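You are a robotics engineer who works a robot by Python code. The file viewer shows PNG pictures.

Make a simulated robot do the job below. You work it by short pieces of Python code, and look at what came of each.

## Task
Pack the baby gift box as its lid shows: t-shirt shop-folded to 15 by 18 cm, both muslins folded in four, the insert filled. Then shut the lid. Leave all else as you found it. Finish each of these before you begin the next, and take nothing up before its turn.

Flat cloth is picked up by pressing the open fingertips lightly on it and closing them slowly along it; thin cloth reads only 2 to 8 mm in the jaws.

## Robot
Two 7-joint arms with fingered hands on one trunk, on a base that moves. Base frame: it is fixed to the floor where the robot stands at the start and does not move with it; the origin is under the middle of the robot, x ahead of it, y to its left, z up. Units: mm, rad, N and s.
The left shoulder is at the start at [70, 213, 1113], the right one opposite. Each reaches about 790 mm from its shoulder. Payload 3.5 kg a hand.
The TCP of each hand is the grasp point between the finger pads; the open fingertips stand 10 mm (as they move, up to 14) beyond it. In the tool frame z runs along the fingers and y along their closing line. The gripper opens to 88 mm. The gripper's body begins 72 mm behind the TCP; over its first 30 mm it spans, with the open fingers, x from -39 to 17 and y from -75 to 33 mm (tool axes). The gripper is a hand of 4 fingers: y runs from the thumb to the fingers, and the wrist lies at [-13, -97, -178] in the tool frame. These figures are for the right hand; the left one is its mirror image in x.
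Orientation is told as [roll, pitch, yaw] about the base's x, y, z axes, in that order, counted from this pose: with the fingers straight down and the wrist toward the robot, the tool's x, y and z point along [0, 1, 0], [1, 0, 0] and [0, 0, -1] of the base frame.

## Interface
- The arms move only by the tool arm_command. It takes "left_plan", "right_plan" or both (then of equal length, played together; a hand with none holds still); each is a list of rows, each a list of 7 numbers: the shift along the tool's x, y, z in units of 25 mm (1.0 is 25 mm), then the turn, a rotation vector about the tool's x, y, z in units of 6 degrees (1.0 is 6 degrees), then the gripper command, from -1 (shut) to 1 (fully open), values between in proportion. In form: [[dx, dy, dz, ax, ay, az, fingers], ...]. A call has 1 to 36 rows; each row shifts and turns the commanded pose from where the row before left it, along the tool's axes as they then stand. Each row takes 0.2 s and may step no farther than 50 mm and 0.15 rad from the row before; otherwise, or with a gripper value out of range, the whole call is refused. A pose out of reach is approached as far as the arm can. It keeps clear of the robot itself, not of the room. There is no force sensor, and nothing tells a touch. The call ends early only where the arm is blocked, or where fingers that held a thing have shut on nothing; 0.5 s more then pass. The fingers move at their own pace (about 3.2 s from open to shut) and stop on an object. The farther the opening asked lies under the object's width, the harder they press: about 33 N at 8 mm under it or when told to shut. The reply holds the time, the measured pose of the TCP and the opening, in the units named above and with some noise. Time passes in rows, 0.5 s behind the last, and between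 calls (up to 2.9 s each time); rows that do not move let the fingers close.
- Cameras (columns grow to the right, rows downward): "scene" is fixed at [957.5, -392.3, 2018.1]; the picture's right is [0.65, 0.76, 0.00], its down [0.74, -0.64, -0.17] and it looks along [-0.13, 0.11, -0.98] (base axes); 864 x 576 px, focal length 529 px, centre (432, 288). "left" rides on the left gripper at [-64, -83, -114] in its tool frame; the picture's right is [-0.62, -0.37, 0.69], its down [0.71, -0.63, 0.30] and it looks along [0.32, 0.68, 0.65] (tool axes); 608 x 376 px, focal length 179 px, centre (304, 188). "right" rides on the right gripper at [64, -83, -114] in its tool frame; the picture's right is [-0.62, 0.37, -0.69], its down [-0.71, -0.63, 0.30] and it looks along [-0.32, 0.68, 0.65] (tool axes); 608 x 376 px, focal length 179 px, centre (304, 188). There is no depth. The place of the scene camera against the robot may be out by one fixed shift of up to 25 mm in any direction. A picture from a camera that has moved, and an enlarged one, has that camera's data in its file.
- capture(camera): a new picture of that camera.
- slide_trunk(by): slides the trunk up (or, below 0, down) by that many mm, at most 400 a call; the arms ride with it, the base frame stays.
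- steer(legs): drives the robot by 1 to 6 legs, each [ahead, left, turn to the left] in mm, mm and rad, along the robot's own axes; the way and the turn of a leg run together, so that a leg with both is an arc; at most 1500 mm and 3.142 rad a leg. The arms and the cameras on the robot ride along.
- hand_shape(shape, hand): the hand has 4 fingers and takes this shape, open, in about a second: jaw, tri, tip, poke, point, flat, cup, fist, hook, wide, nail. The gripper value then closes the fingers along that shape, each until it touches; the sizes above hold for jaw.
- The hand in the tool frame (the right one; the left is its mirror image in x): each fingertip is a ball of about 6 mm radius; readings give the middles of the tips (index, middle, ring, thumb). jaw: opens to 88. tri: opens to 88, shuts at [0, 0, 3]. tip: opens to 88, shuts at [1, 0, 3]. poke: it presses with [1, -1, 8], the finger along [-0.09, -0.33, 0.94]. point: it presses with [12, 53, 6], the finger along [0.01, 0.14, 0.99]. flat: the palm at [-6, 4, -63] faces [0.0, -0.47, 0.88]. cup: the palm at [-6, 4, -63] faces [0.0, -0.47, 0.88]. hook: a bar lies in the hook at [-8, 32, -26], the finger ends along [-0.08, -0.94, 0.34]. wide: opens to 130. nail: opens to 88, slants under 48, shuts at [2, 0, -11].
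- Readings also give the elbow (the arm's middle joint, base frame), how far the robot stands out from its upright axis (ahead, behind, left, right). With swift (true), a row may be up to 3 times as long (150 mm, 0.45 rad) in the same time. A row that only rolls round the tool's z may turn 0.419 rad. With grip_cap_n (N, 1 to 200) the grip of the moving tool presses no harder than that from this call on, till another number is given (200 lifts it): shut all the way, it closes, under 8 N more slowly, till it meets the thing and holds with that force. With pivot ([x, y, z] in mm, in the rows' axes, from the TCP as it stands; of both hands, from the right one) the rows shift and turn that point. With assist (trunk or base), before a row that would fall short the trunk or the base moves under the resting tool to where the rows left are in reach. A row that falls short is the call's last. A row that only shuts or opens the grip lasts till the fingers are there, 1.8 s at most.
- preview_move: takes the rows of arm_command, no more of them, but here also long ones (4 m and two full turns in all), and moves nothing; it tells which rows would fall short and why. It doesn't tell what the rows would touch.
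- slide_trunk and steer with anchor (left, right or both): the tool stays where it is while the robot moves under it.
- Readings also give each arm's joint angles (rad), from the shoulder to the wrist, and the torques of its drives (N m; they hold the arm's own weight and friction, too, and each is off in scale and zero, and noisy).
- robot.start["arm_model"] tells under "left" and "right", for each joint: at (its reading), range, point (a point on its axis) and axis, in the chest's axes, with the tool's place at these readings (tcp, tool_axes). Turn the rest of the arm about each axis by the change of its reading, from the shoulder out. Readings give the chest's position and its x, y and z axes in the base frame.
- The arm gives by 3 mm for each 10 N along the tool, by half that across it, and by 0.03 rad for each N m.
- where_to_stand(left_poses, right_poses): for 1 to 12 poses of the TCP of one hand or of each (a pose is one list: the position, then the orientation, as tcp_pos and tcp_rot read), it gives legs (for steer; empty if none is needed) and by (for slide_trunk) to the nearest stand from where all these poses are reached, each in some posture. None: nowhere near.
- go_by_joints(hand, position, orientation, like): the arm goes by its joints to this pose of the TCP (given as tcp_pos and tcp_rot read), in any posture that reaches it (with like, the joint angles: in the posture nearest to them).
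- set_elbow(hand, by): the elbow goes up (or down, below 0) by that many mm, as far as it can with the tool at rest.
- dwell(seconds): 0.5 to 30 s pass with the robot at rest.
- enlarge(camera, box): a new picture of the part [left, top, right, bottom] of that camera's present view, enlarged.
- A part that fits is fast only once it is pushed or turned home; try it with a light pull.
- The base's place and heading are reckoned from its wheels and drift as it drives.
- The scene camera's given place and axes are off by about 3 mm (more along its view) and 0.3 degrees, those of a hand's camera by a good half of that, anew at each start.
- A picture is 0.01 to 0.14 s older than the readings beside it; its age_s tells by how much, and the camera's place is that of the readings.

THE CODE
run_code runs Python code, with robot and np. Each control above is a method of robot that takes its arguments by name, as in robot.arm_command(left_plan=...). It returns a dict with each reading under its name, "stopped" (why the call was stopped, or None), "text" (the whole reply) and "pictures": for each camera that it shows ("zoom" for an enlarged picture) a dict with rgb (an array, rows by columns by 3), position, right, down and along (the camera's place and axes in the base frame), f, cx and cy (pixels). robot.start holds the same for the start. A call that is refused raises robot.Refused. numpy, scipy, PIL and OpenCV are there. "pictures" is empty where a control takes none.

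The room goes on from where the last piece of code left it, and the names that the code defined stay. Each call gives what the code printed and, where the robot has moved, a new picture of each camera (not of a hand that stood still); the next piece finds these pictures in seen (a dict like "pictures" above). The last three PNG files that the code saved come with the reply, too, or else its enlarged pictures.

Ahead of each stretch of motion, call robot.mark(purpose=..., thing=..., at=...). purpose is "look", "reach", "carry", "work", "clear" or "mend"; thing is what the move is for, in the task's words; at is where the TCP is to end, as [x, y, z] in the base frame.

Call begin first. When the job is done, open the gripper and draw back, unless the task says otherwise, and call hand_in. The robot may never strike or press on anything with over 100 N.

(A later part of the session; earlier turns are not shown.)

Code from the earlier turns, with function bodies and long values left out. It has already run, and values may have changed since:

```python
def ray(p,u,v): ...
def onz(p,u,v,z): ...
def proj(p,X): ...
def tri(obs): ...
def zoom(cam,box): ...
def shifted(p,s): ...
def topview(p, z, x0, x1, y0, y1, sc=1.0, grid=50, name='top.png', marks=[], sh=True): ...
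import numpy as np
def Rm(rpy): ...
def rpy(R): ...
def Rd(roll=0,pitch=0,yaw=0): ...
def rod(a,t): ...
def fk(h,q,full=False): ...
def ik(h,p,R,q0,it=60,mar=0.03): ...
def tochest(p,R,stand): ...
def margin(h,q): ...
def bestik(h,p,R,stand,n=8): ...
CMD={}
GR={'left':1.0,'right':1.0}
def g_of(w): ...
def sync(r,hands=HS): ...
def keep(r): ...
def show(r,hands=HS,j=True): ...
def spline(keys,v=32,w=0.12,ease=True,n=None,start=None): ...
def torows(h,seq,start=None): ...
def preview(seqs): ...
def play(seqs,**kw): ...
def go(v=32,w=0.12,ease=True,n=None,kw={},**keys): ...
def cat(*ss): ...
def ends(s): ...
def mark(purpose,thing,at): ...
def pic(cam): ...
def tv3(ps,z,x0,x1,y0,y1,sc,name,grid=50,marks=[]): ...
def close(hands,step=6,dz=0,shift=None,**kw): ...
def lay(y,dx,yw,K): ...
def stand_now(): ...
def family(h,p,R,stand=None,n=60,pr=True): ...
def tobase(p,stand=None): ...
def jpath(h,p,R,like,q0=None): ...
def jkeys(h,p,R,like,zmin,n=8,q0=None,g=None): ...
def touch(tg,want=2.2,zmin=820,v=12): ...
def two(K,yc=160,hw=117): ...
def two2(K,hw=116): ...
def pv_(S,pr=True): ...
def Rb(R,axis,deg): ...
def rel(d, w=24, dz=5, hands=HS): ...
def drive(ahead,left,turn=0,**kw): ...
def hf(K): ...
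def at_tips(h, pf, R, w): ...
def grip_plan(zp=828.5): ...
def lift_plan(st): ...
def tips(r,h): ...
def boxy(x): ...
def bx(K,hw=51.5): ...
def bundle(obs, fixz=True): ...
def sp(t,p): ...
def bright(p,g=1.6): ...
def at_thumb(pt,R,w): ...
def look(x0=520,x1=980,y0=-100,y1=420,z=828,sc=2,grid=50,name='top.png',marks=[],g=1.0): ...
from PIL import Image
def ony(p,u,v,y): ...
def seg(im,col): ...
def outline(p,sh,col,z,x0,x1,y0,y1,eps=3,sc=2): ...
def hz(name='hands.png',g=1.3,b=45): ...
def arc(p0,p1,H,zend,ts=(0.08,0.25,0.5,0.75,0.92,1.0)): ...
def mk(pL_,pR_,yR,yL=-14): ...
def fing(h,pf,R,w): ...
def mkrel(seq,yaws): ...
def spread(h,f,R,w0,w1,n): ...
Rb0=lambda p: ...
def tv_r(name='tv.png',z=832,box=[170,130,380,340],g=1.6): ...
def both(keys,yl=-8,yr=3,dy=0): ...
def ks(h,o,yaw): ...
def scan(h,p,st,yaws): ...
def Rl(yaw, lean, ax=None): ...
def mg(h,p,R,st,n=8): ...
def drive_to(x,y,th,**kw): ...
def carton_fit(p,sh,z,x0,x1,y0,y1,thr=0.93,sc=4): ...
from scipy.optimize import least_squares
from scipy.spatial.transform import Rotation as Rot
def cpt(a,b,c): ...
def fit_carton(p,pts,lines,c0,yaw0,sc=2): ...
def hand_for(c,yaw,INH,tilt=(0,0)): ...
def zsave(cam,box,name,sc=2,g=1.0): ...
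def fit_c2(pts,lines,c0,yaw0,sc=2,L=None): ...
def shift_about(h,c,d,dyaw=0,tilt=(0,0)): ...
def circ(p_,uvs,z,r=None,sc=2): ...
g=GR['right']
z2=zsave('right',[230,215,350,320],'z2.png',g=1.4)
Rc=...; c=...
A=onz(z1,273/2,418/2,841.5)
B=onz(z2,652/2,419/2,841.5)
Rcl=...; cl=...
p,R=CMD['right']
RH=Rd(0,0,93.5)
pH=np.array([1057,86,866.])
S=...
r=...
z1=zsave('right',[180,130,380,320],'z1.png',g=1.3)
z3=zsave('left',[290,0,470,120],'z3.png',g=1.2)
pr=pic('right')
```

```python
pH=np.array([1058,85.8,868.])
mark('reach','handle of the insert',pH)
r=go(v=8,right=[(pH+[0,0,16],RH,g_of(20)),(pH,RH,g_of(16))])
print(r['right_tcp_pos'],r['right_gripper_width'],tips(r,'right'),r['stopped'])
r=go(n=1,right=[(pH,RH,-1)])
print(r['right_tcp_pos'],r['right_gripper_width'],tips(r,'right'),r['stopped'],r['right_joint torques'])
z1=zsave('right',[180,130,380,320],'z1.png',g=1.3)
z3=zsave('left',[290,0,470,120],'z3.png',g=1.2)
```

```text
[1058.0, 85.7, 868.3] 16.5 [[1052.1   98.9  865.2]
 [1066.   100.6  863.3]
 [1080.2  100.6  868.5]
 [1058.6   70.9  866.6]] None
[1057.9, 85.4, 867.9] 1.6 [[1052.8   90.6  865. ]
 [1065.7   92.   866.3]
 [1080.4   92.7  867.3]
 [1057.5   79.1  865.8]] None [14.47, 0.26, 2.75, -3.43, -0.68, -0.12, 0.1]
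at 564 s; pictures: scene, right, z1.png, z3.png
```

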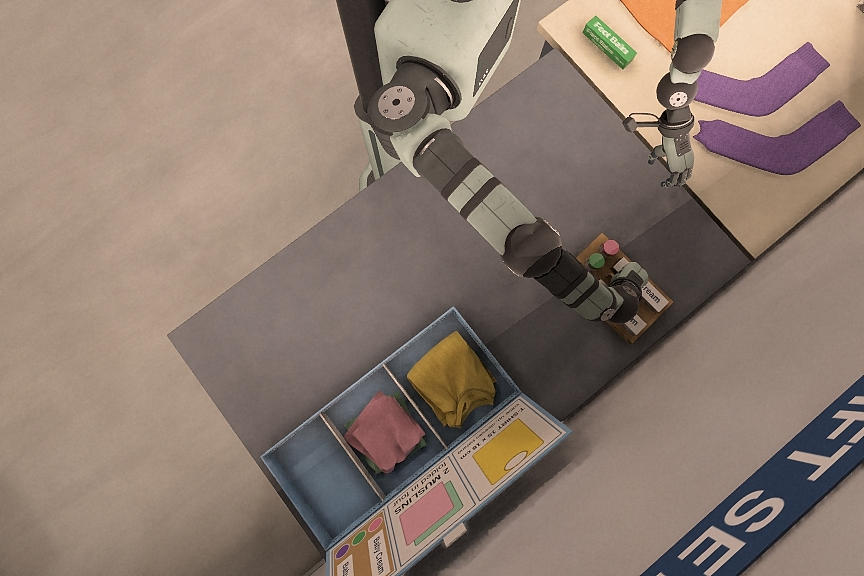

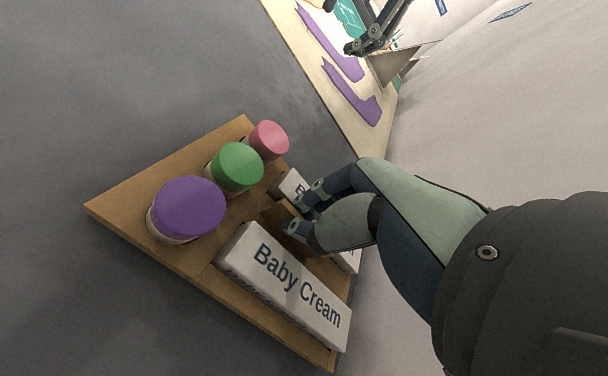

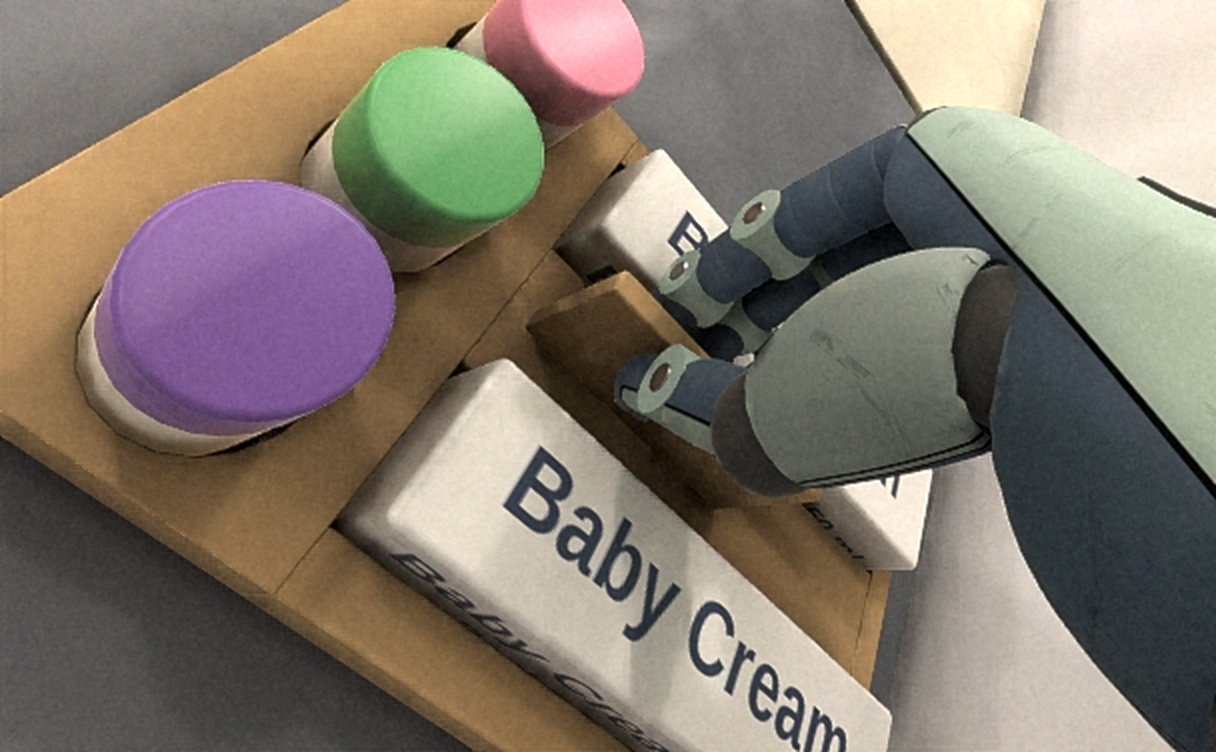

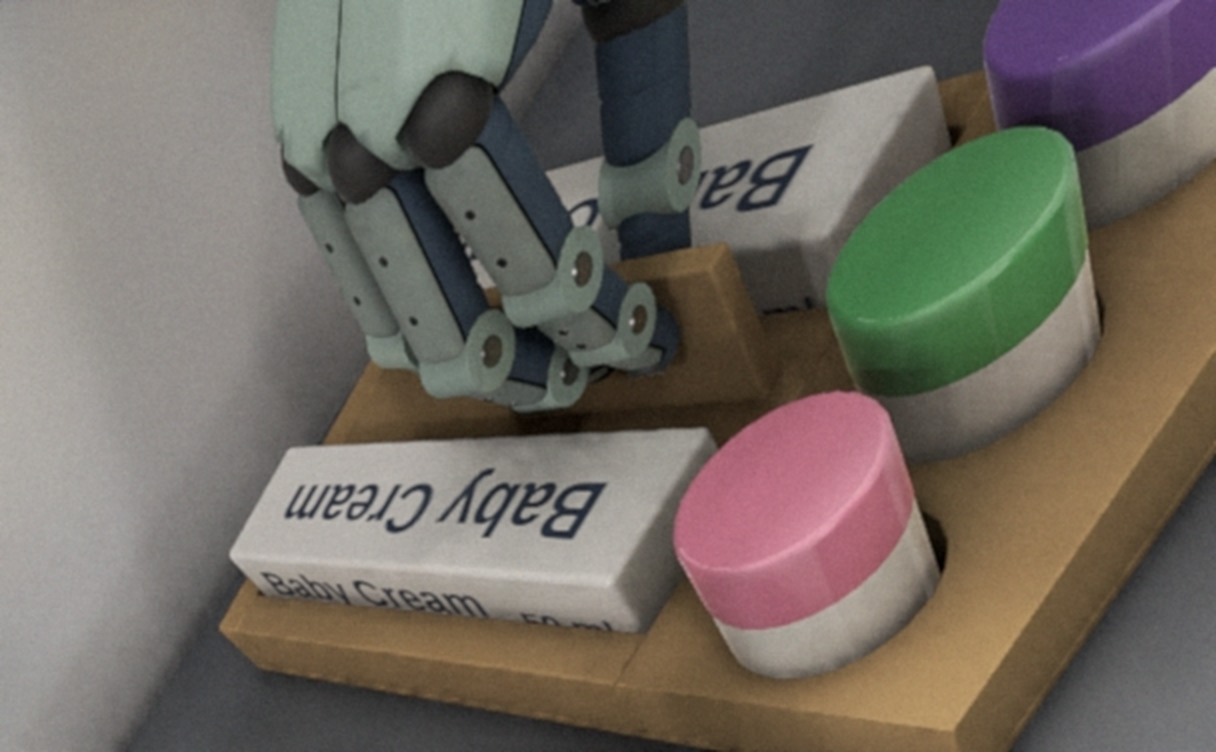

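```python
pr0=pic('right');r0=r
mark('carry','filled insert to the right compartment',[945,-680,960])
r=go(v=7,right=[(pH+[0,0,20],RH,-1)])
print(r['right_tcp_pos'],r['right_tcp_rot'],r0['right_tcp_rot'],r['right_gripper_width'],tips(r,'right'),r['stopped'],r['right_joint torques'])
pr1=pic('right')
Image.fromarray(((pr0['rgb'].astype(int)+pr1['rgb'])//2).astype(np.uint8)).resize((1216,752),Image.LANCZOS).save('blend.png')
z3=zsave('left',[290,0,530,150],'z3.png',g=1.2)
```

```text
[1058.0, 85.4, 887.6] [-0.003, 0.0, 1.632] [-0.005, 0.0, 1.635] 1.3 [[1052.9   90.6  884.7]
 [1065.2   92.1  886.1]
 [1080.9   90.6  888.2]
 [1056.9   79.2  885.3]] None [16.31, -0.52, 3.79, -4.07, -1.2, -0.02, 0.1]
at 566 s; pictures: scene, right, blend.png, z3.png
```

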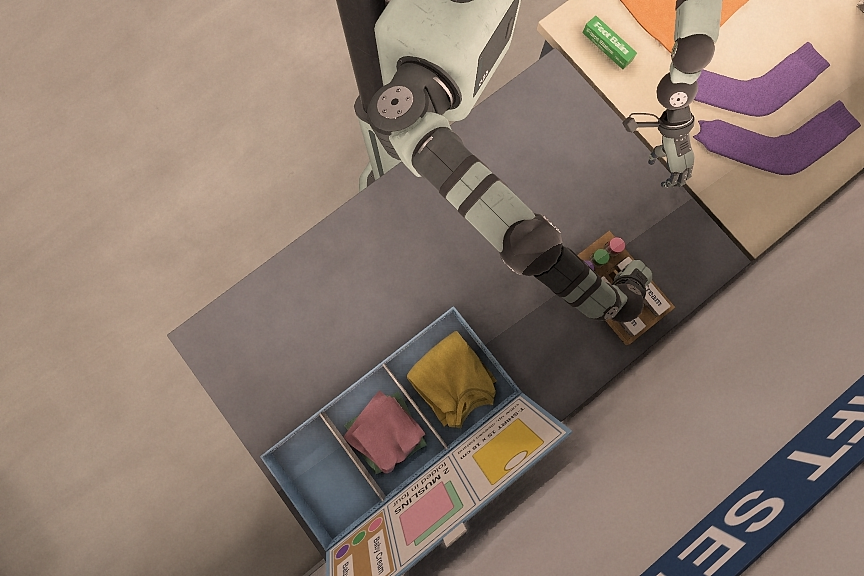

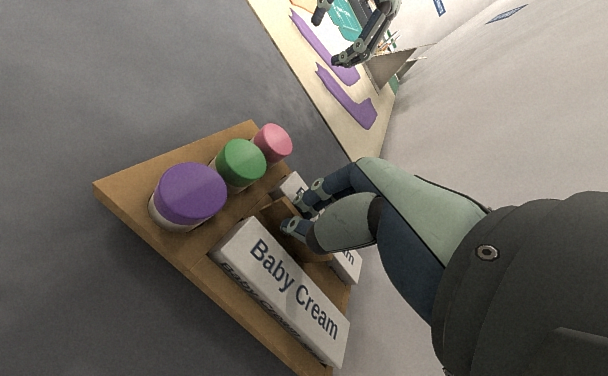

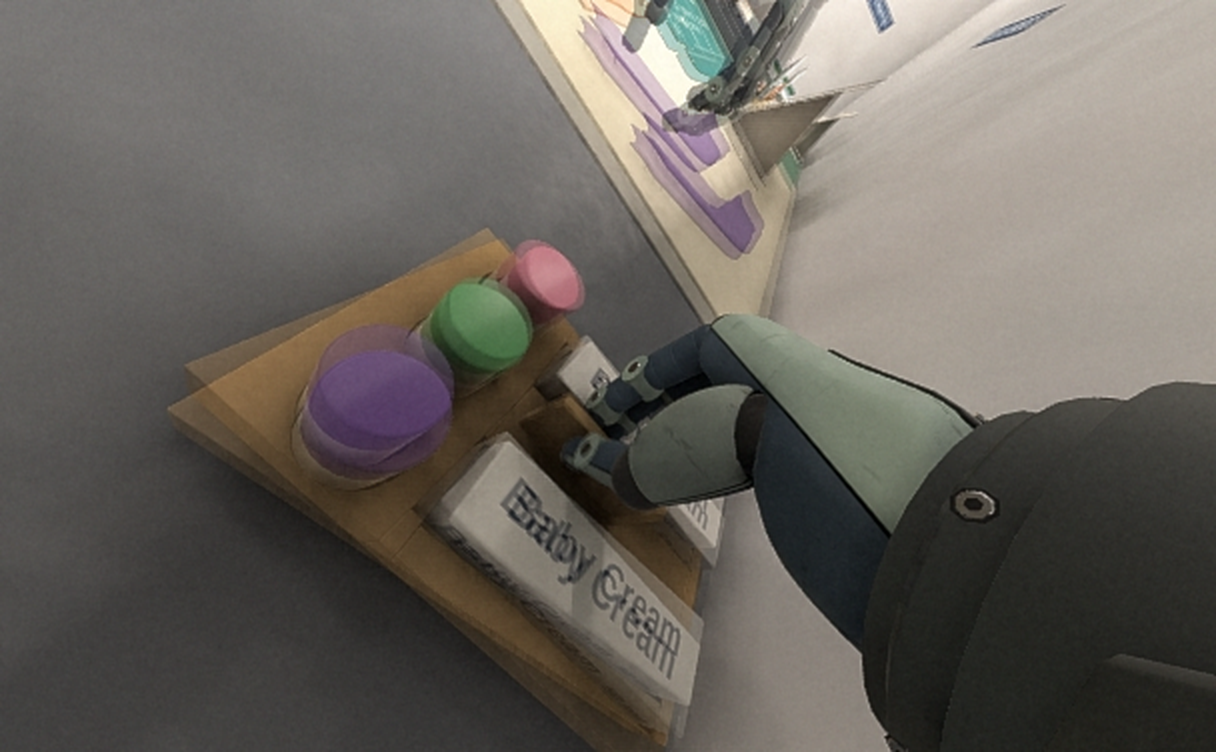

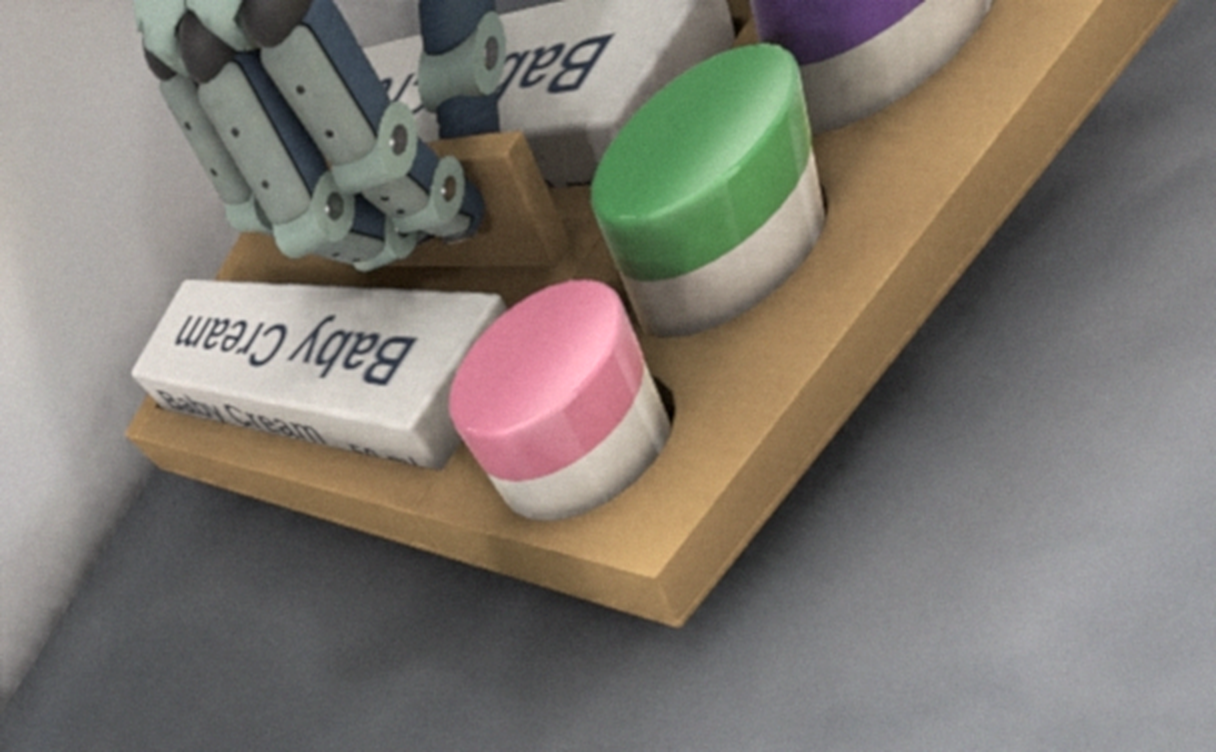

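```python
z1=zsave('right',[80,100,280,290],'z1.png',g=1.3)
z2=zsave('right',[220,240,400,376],'z2.png',g=1.5)
Image.fromarray(bright(pr0,1.3)['rgb']).resize((1216,752),Image.LANCZOS).save('r0.png')
```

```text
at 566 s; pictures: z1.png, z2.png, r0.png
```

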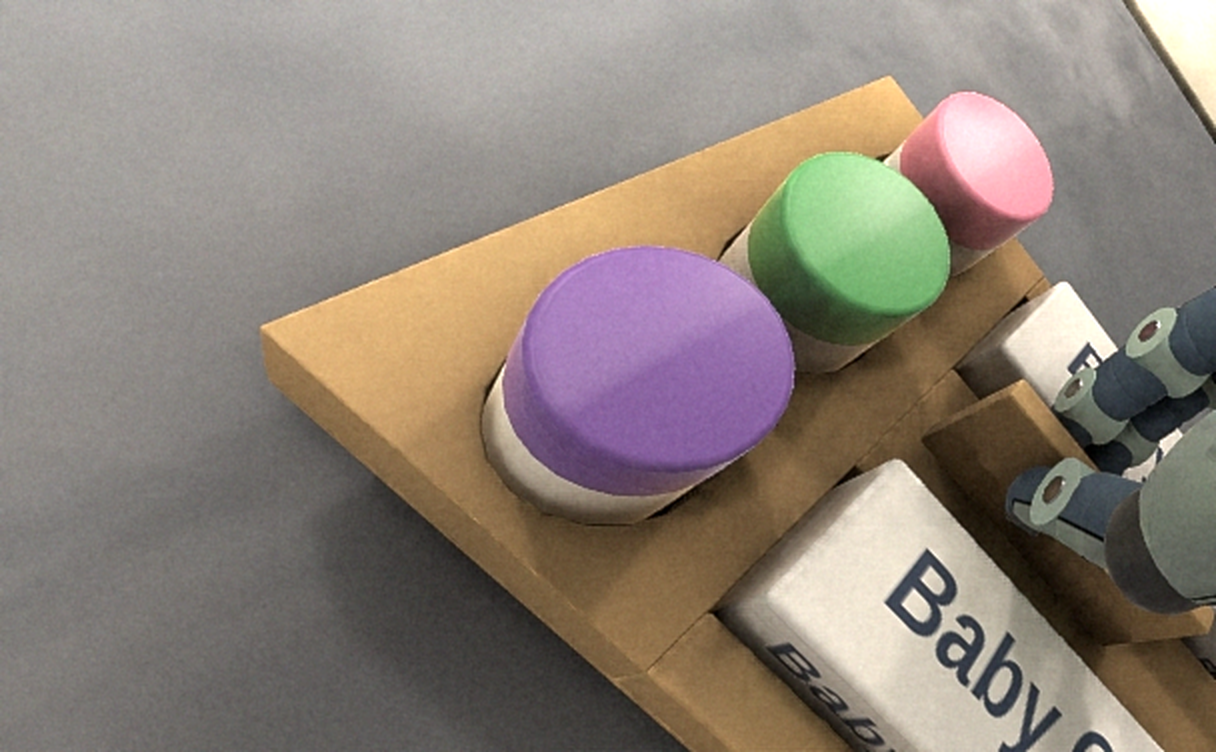

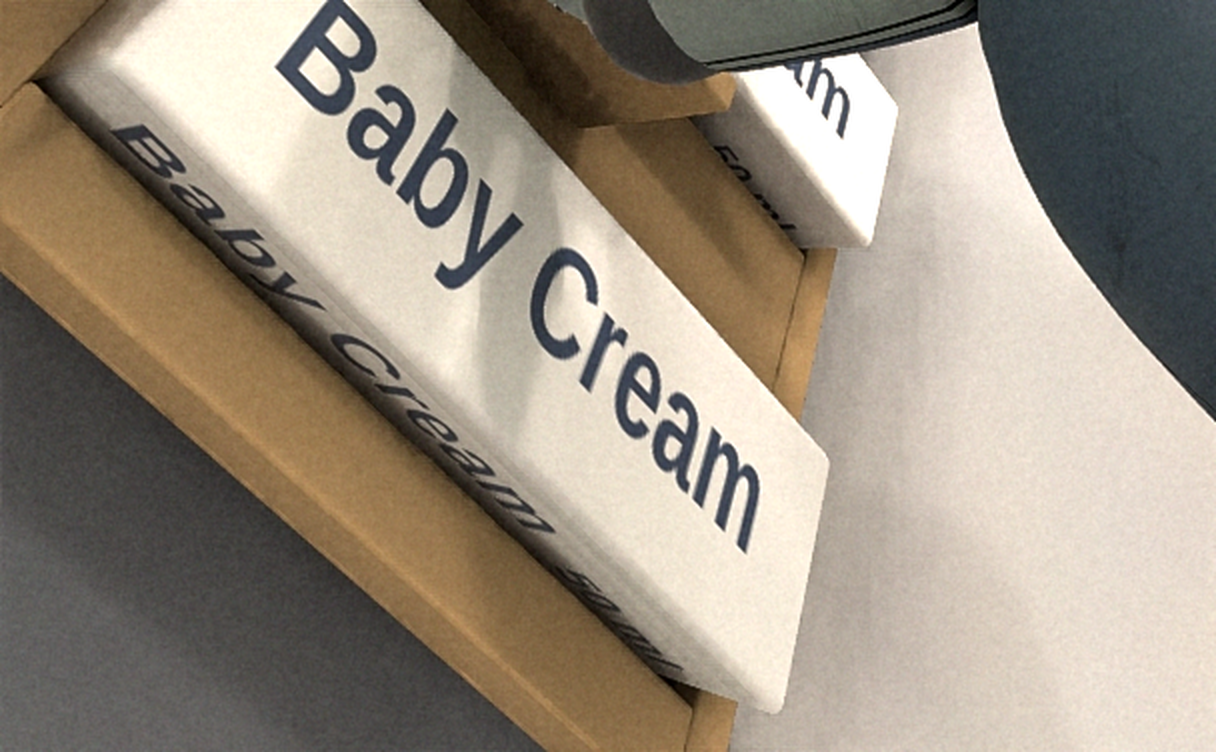

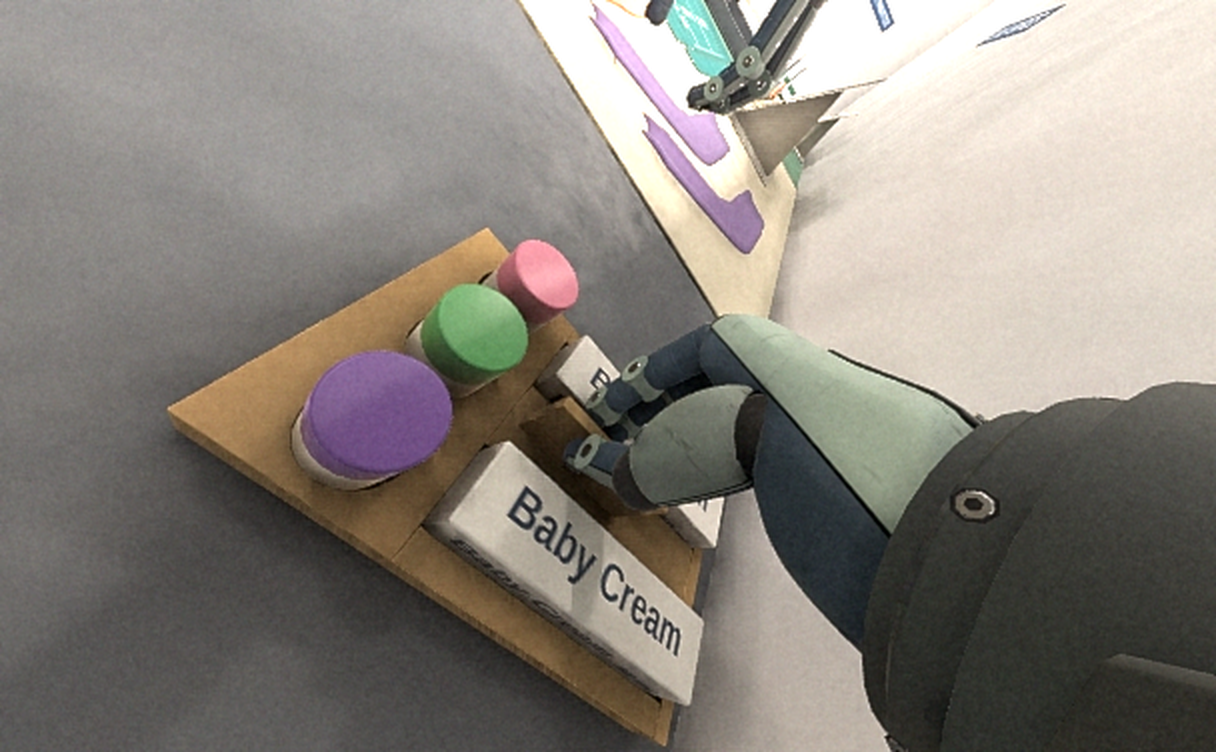

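```python
P={k:onz(pr0,u/2,v/2,841.5) for k,(u,v) in dict(nr=(167,409),nl=(487,228),fr=(665,746),seam=(391,559),snr=(424,526),sfr=(662,701),lfr=(695,549)).items()}
ex=(P['fr']-P['nr']);Lx=np.linalg.norm(ex);ex/=Lx;ey=np.array([-ex[1],ex[0],0])
print(Lx,np.degrees(np.arctan2(ex[1],ex[0])),{k:((v-P['nr'])@np.c_[ex,ey]).round(1) for k,v in P.items()},P['nr'])
IL,IW=222.,135.6
def ipt(x,y,z=0): return np.array([x-IL/2,y-IW/2,z])   # from near-right top corner
def fit_body(pts,lines,c0,yaw0,sc=2,pr_=True):
    def res(x):
        R=Rot.from_rotvec(x[3:]).as_matrix()@rod(np.array([0,0,1.]),np.radians(yaw0));o=[]
        for p_,k,uv in pts: o+=list((proj(p_,x[:3]+R@k)-np.array(uv)/sc)*179/p_['f'])
        for p_,k0,k1,uv in lines:
            A,B=proj(p_,x[:3]+R@k0),proj(p_,x[:3]+R@k1);n=(B-A)/np.linalg.norm(B-A);d=np.array(uv)/sc-A;o.append((n[0]*d[1]-n[1]*d[0])*179/p_['f'])
        return o
    s=least_squares(res,[*c0,0,0,0]);R=Rot.from_rotvec(s.x[3:]).as_matrix()@rod(np.array([0,0,1.]),np.radians(yaw0))
    print('res',np.round(s.fun,2));print('c',s.x[:3].round(1),'rpy',Rot.from_matrix(R).as_euler('xyz',degrees=True).round(2));return s.x[:3],R
M={k:ipt(*((v-P['nr'])@np.c_[ex,ey])) for k,v in P.items()}
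ci,Ri=fit_body([(z1,M['nr'],(261,327)),(z1,M['nl'],(890,75)),(z1,M['seam'],(645,672)),(z1,M['snr'],(711,611)),(z2,M['sfr'],(694,707)),(z2,M['lfr'],(805,253))],[],(1070,85,861),0)
cl,Rl_=fit_body([(z3,ipt(0,IW),(655,576)),(z3,ipt(0,IW,-20),(679,627)),(z3,ipt(IL,IW),(127,436)),(z3,ipt(IL,IW,-20),(163,471))],[(z3,ipt(0,0),ipt(0,IW),(1135,0)),(z3,ipt(0,0,-20),ipt(0,IW,-20),(1176,0))],(1070,85,861),0)
```

```text
224.11103605535757 3.5045893060209536 {'nr': array([0., 0.]), 'nl': array([  0.4, 134. ]), 'fr': array([224.1,   0. ]), 'seam': array([69.5,  0.3]), 'snr': array([71.3, 12.9]), 'sfr': array([215.3,  13.5]), 'lfr': array([215.7,  89.1])} [964.15  11.72 841.5 ]
res [-0.36 -0.03 -0.09  0.39 -0.54 -0.6   1.09  0.46 -0.36 -0.45  0.52  0.57]
c [1070.7   83.5  860.8] rpy [-1.86 -1.05 -2.85]
res [ 1.21  0.47 -1.07 -0.29  0.81  0.09 -0.79 -0.14 -1.4   1.21]
c [1082.4   81.1  844.1] rpy [ 2.56 -4.73 -0.73]
at 566 s; pictures: none, as the robot has not moved
```

```python
z1=zsave('scene',[410,490,510,570],'z1.png',g=1.2)
z2=zsave('scene',[240,290,600,576],'z2.png',g=1.2)
a=look(820,1120,-790,-560,z=889,sc=3.5,grid=10,g=1.3)
print(stand_now())
```

```text
(468.8, 47.3, 0.351, 1209.8)
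at 566 s; pictures: z1.png, z2.png, top.png
```

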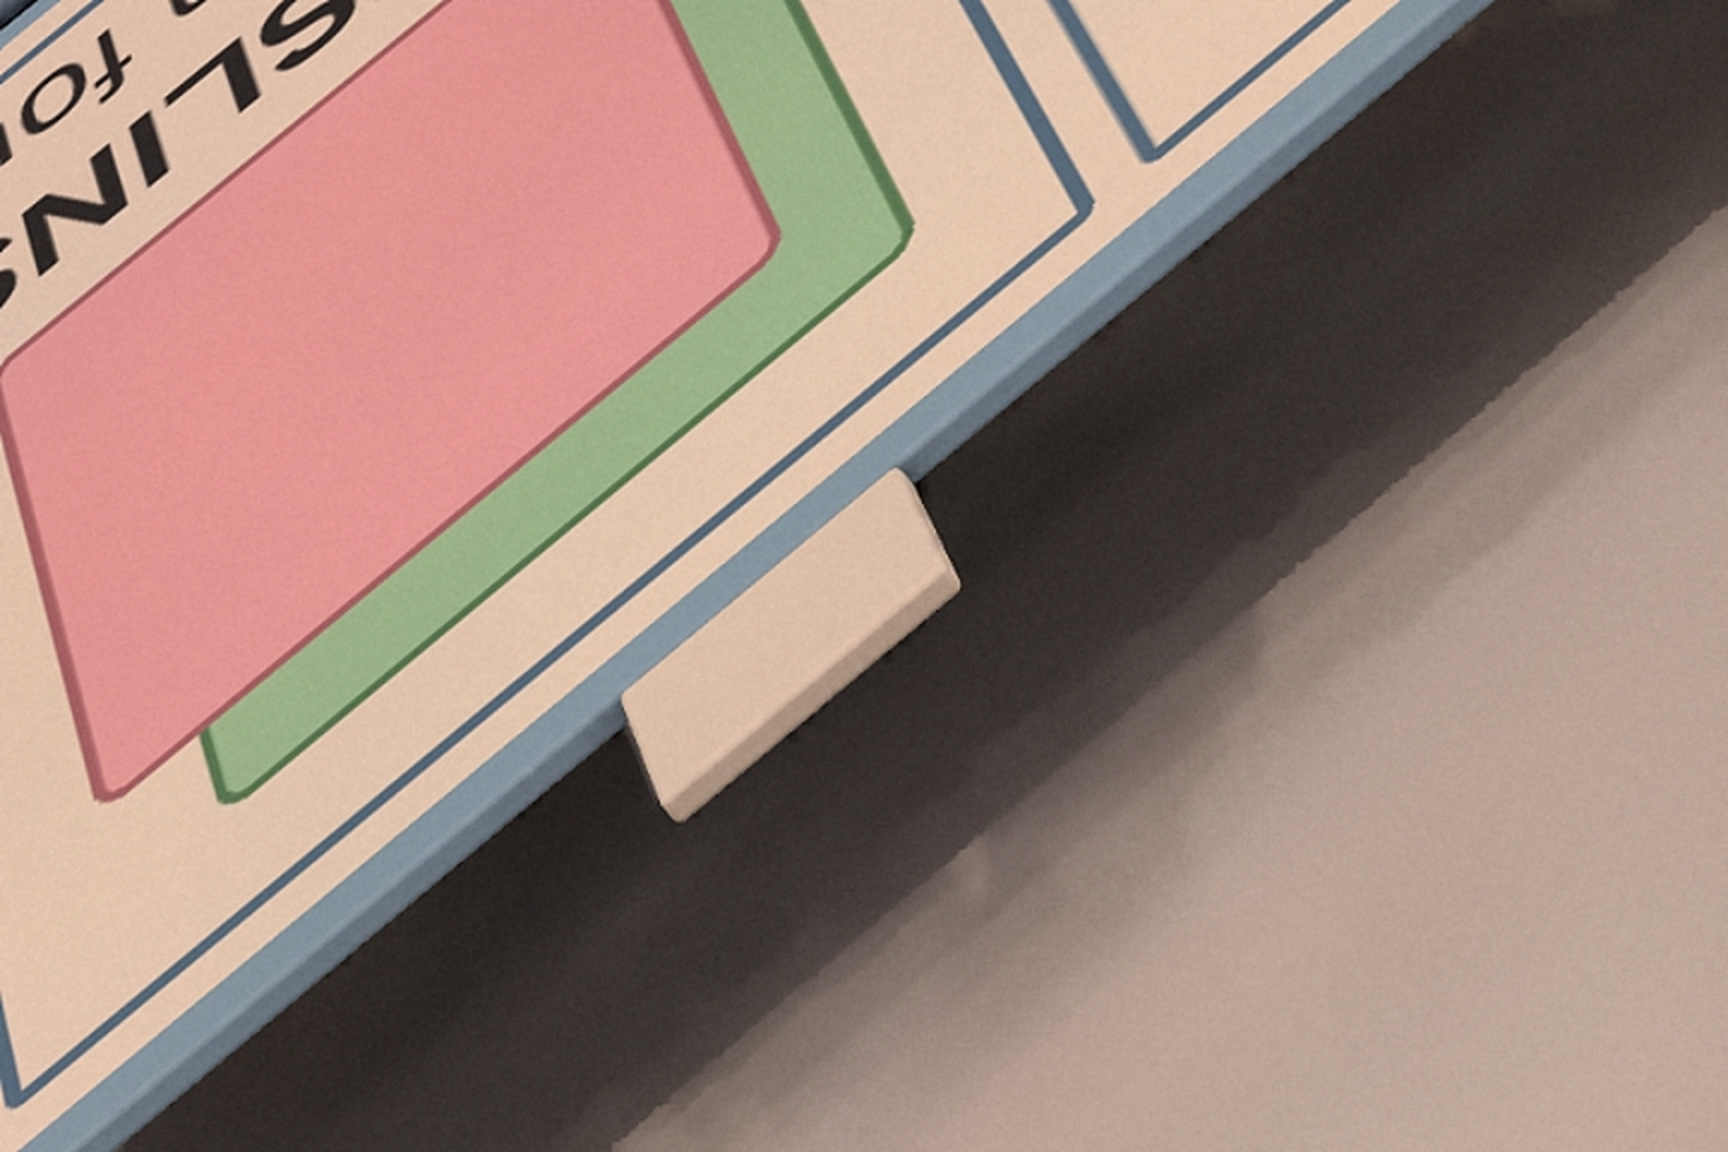

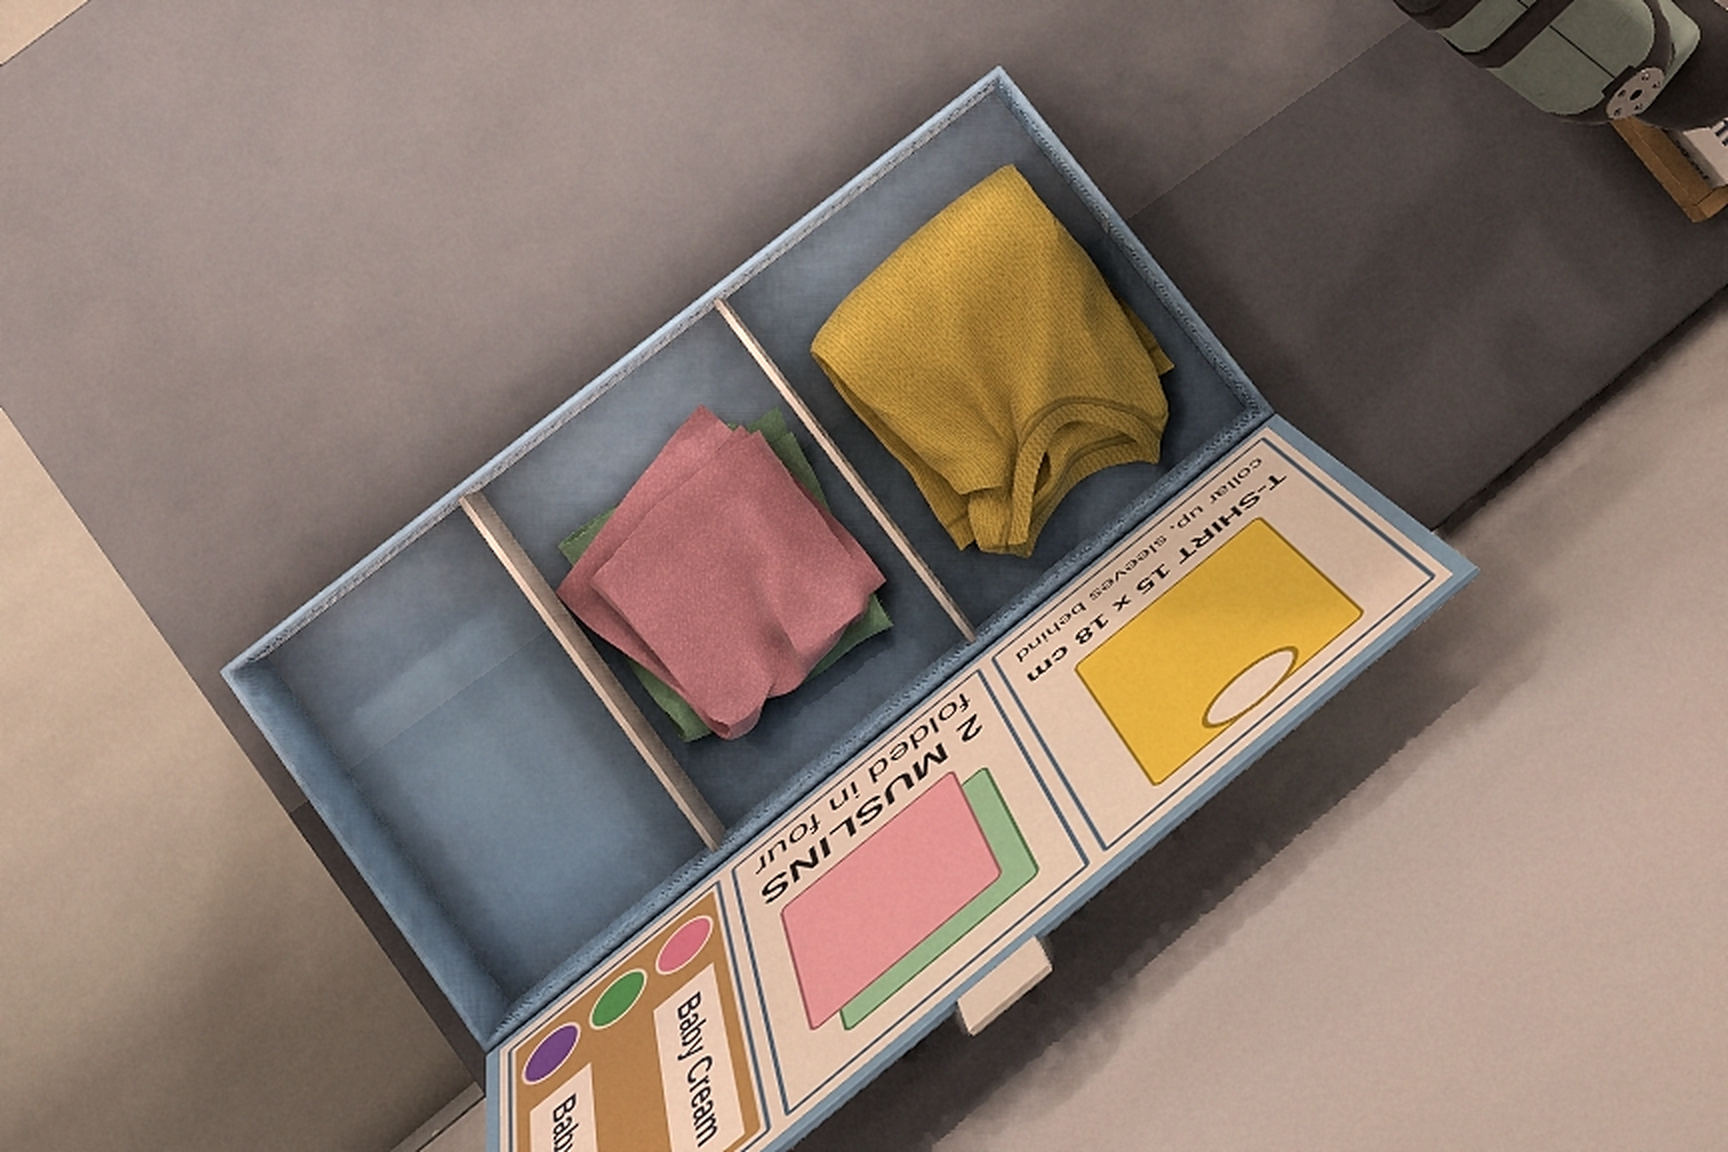

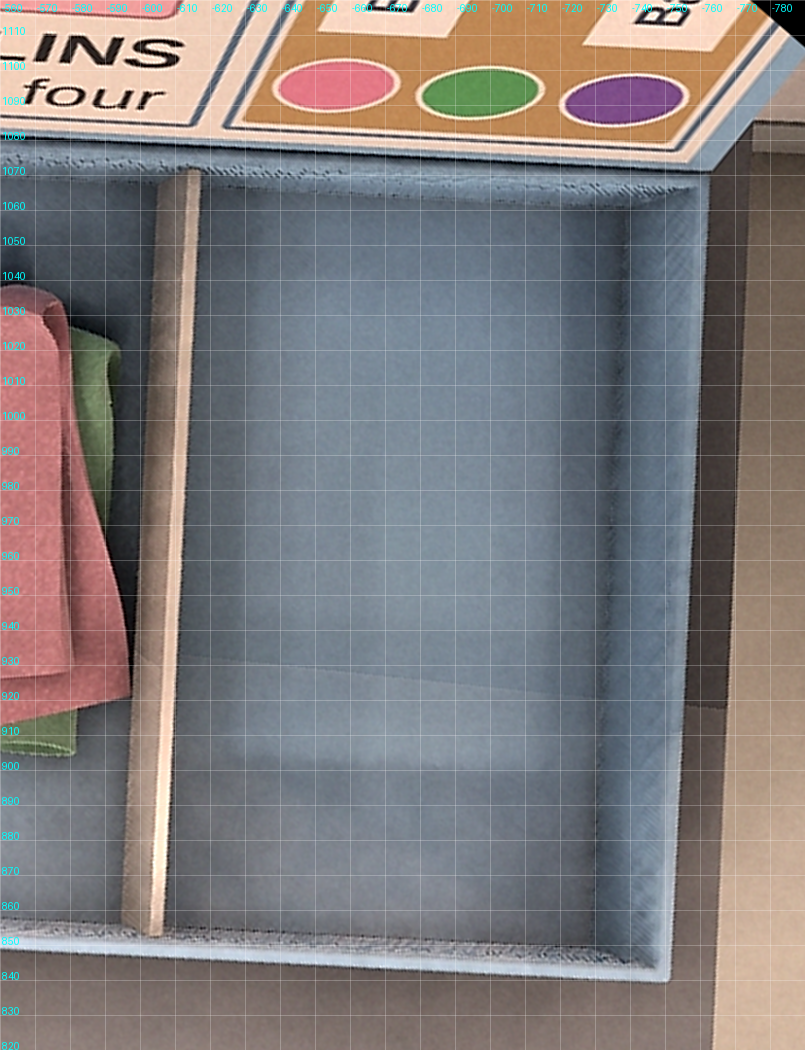

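```python
a1=look(830,880,-770,-590,z=889,sc=8,grid=5,g=1.3,name='c1.png')
a2=look(1045,1095,-775,-595,z=889,sc=8,grid=5,g=1.5,name='c2.png')
```

```text
at 566 s; pictures: c1.png, c2.png
```

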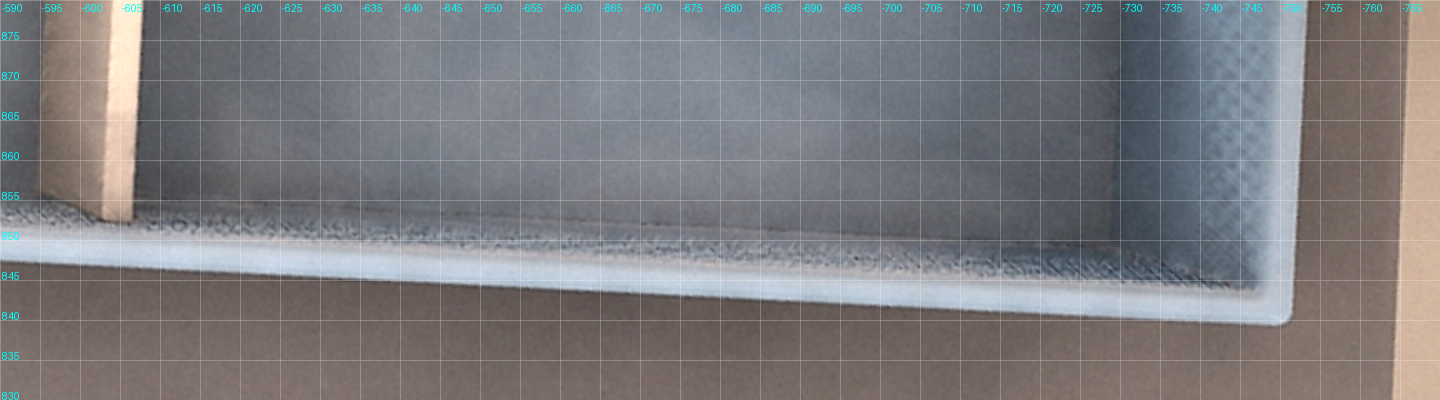

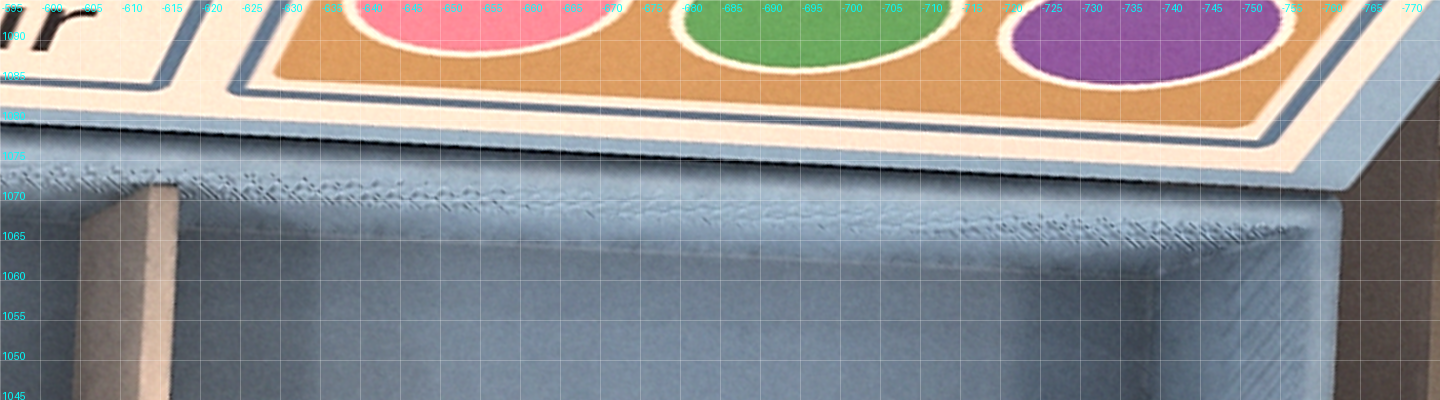

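```python
print(r['trunk travel left (down, up)'],r['stands out'],r['chest position'],r['left_joint angles'])
print(Rd(0,20,0).round(2),Rd(0,-20,0).round(2))
import time
BY=np.radians(-2.7);bx=np.array([np.cos(BY),np.sin(BY),0]);by=np.array([-np.sin(BY),np.cos(BY),0])
Hh=np.array([1082,-503,889.])
def lidp(th,rad): t=np.radians(th);return Hh+rad*(-np.cos(t)*bx+np.sin(t)*np.array([0,0,1.]))
LP=[(108,12),(60,25),(0,35)]
t0=time.time()
for st in [(430,-480,0,1210),(430,-400,0,1210),(430,-330,0,1210),(400,-330,0,1210),(430,-330,-0.2,1210),(430,-330,0.2,1210),(460,-330,0,1210),(430,-330,0,1300)]:
    a=[mg('right',np.array([945,-675,z]),Rd(0,0,93.7),st) for z in (872,945)]
    b=[mg('right',lidp(th,243),Rd(0,-al,-2.7),st) for th,al in LP]
    c_=[mg('left',lidp(th,243),Rd(0,-al,-2.7),st) for th,al in LP]
    print(st,a,b,c_,round(time.time()-t0))
```

```text
[-773.0, 67.0] [610.0, 260.0, 420.0, 380.0] [468.8, 47.3, 1209.8] [1.777, 0.576, 1.119, 1.831, 0.691, 0.333, -0.935]
[[ 0.    0.94 -0.34]
 [ 1.    0.    0.  ]
 [ 0.   -0.34 -0.94]] [[ 0.    0.94  0.34]
 [ 1.    0.    0.  ]
 [ 0.    0.34 -0.94]]
(430, -480, 0, 1210) [0.93, 0.81] [0.2, 0.2, 0.05] [0.1, 0.25, 0.33] 1
(430, -400, 0, 1210) [0.07, 0.93] [0.45, 0.33, 0.11] [-0.75, 0.15, 0.12] 1
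(430, -330, 0, 1210) [0.89, 0.84] [0.63, 0.28, 0.14] [-0.75, 0.18, 0.09] 2
(400, -330, 0, 1210) [0.68, 0.72] [0.34, 0.22, 0.25] [-0.93, 0.03, 0.06] 2
(430, -330, -0.2, 1210) [0.59, 0.7] [0.16, 0.1, 0.04] [-0.23, 0.11, 0.06] 3
(430, -330, 0.2, 1210) [0.56, 0.69] [0.36, 0.1, -0.04] [-1.87, -0.22, -0.12] 4
(460, -330, 0, 1210) [0.74, 0.87] [0.64, 0.15, 0.04] [-0.73, 0.12, 0.11] 4
(430, -330, 0, 1300) [0.6, 0.82] [0.7, 0.32, 0.18] [-0.84, 0.18, 0.07] 5
at 566 s; pictures: none, as the robot has not moved
```

```python
st=(405,-330,0,1210)
print([mg('right',np.array([855,-590,975]),Rd(0,0,93.7),st) for _ in range(2)],[mg('right',lidp(th,243),Rd(0,-al,-2.7),st) for th,al in LP])
pL,RL=CMD['left'];gl=GR['left']
pT=np.array([981,-42,972.]);RT=Rd(0,0,113.8)
mark('carry','filled insert to the right compartment',pT)
S=spline(dict(right=[(pH+[-8,-10,55],Rd(0,0,96),-1),(pT,RT,-1)],left=[(pL+[0,0,15],RL,gl),(pL+[-10,0,45],RL,gl)]),v=16,w=0.06)
if pv_(S): r=play(S)
print(r['right_tcp_pos'],r['right_gripper_width'],tips(r,'right'),r['stopped'])
```

```text
[0.65, 0.41] [0.58, 0.37, 0.2]
13 rows: every row is in reach
[980.9, -42.8, 971.9] 1.0 [[973.7 -38.5 967.6]
 [986.5 -35.  970.2]
 [999.4 -30.9 972.6]
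 [982.3 -49.7 970.5]] None
(x, y, th, **kw)
at 569 s; pictures: scene, right, left
```

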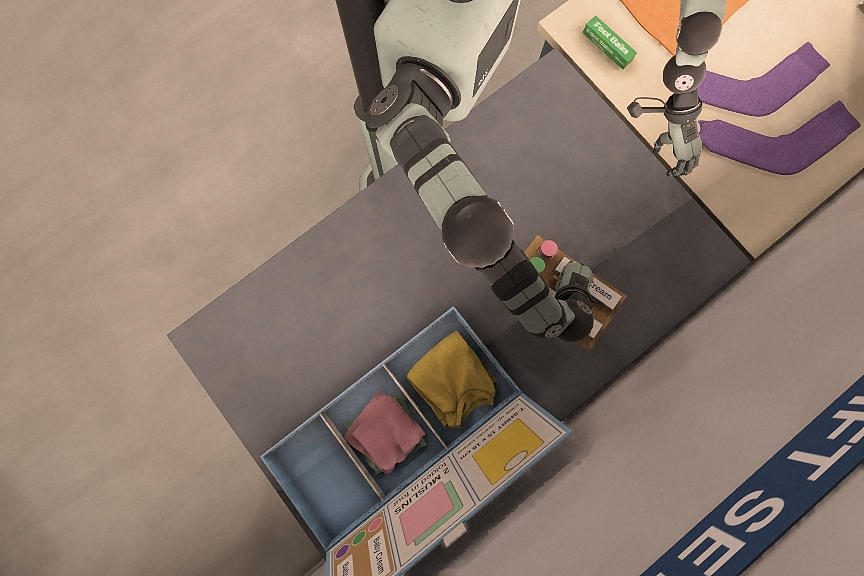

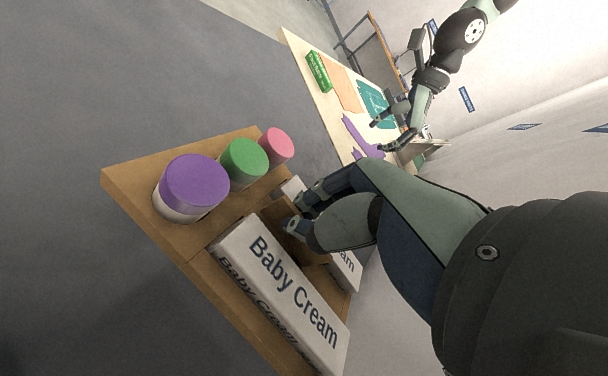

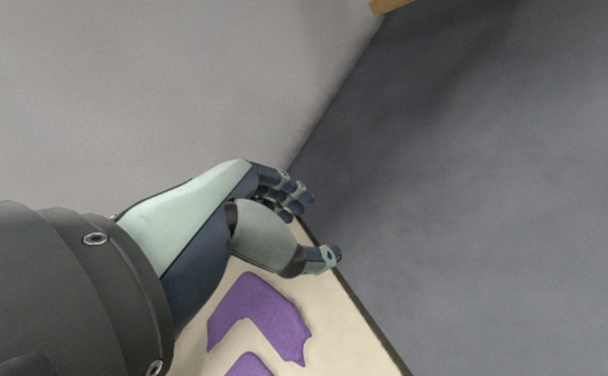

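```python
def inhand(ci,Ri,r):
    p_=np.array(r['right_tcp_pos']);R_=Rm(r['right_tcp_rot']);return (R_.T@(ci-p_)).round(1)
print('before',(Rm([-0.003,0,1.632]).T@(ci-np.array([1058.0,85.4,887.6]))).round(1))
z1=zsave('right',[80,100,280,290],'z1.png',g=1.3)
z2=zsave('right',[220,240,400,376],'z2.png',g=1.5)
z3=zsave('right',[250,170,340,260],'z3.png',g=1.5)
```

```text
before [-12.5  -2.7  26.9]
at 569 s; pictures: z1.png, z2.png, z3.png
```

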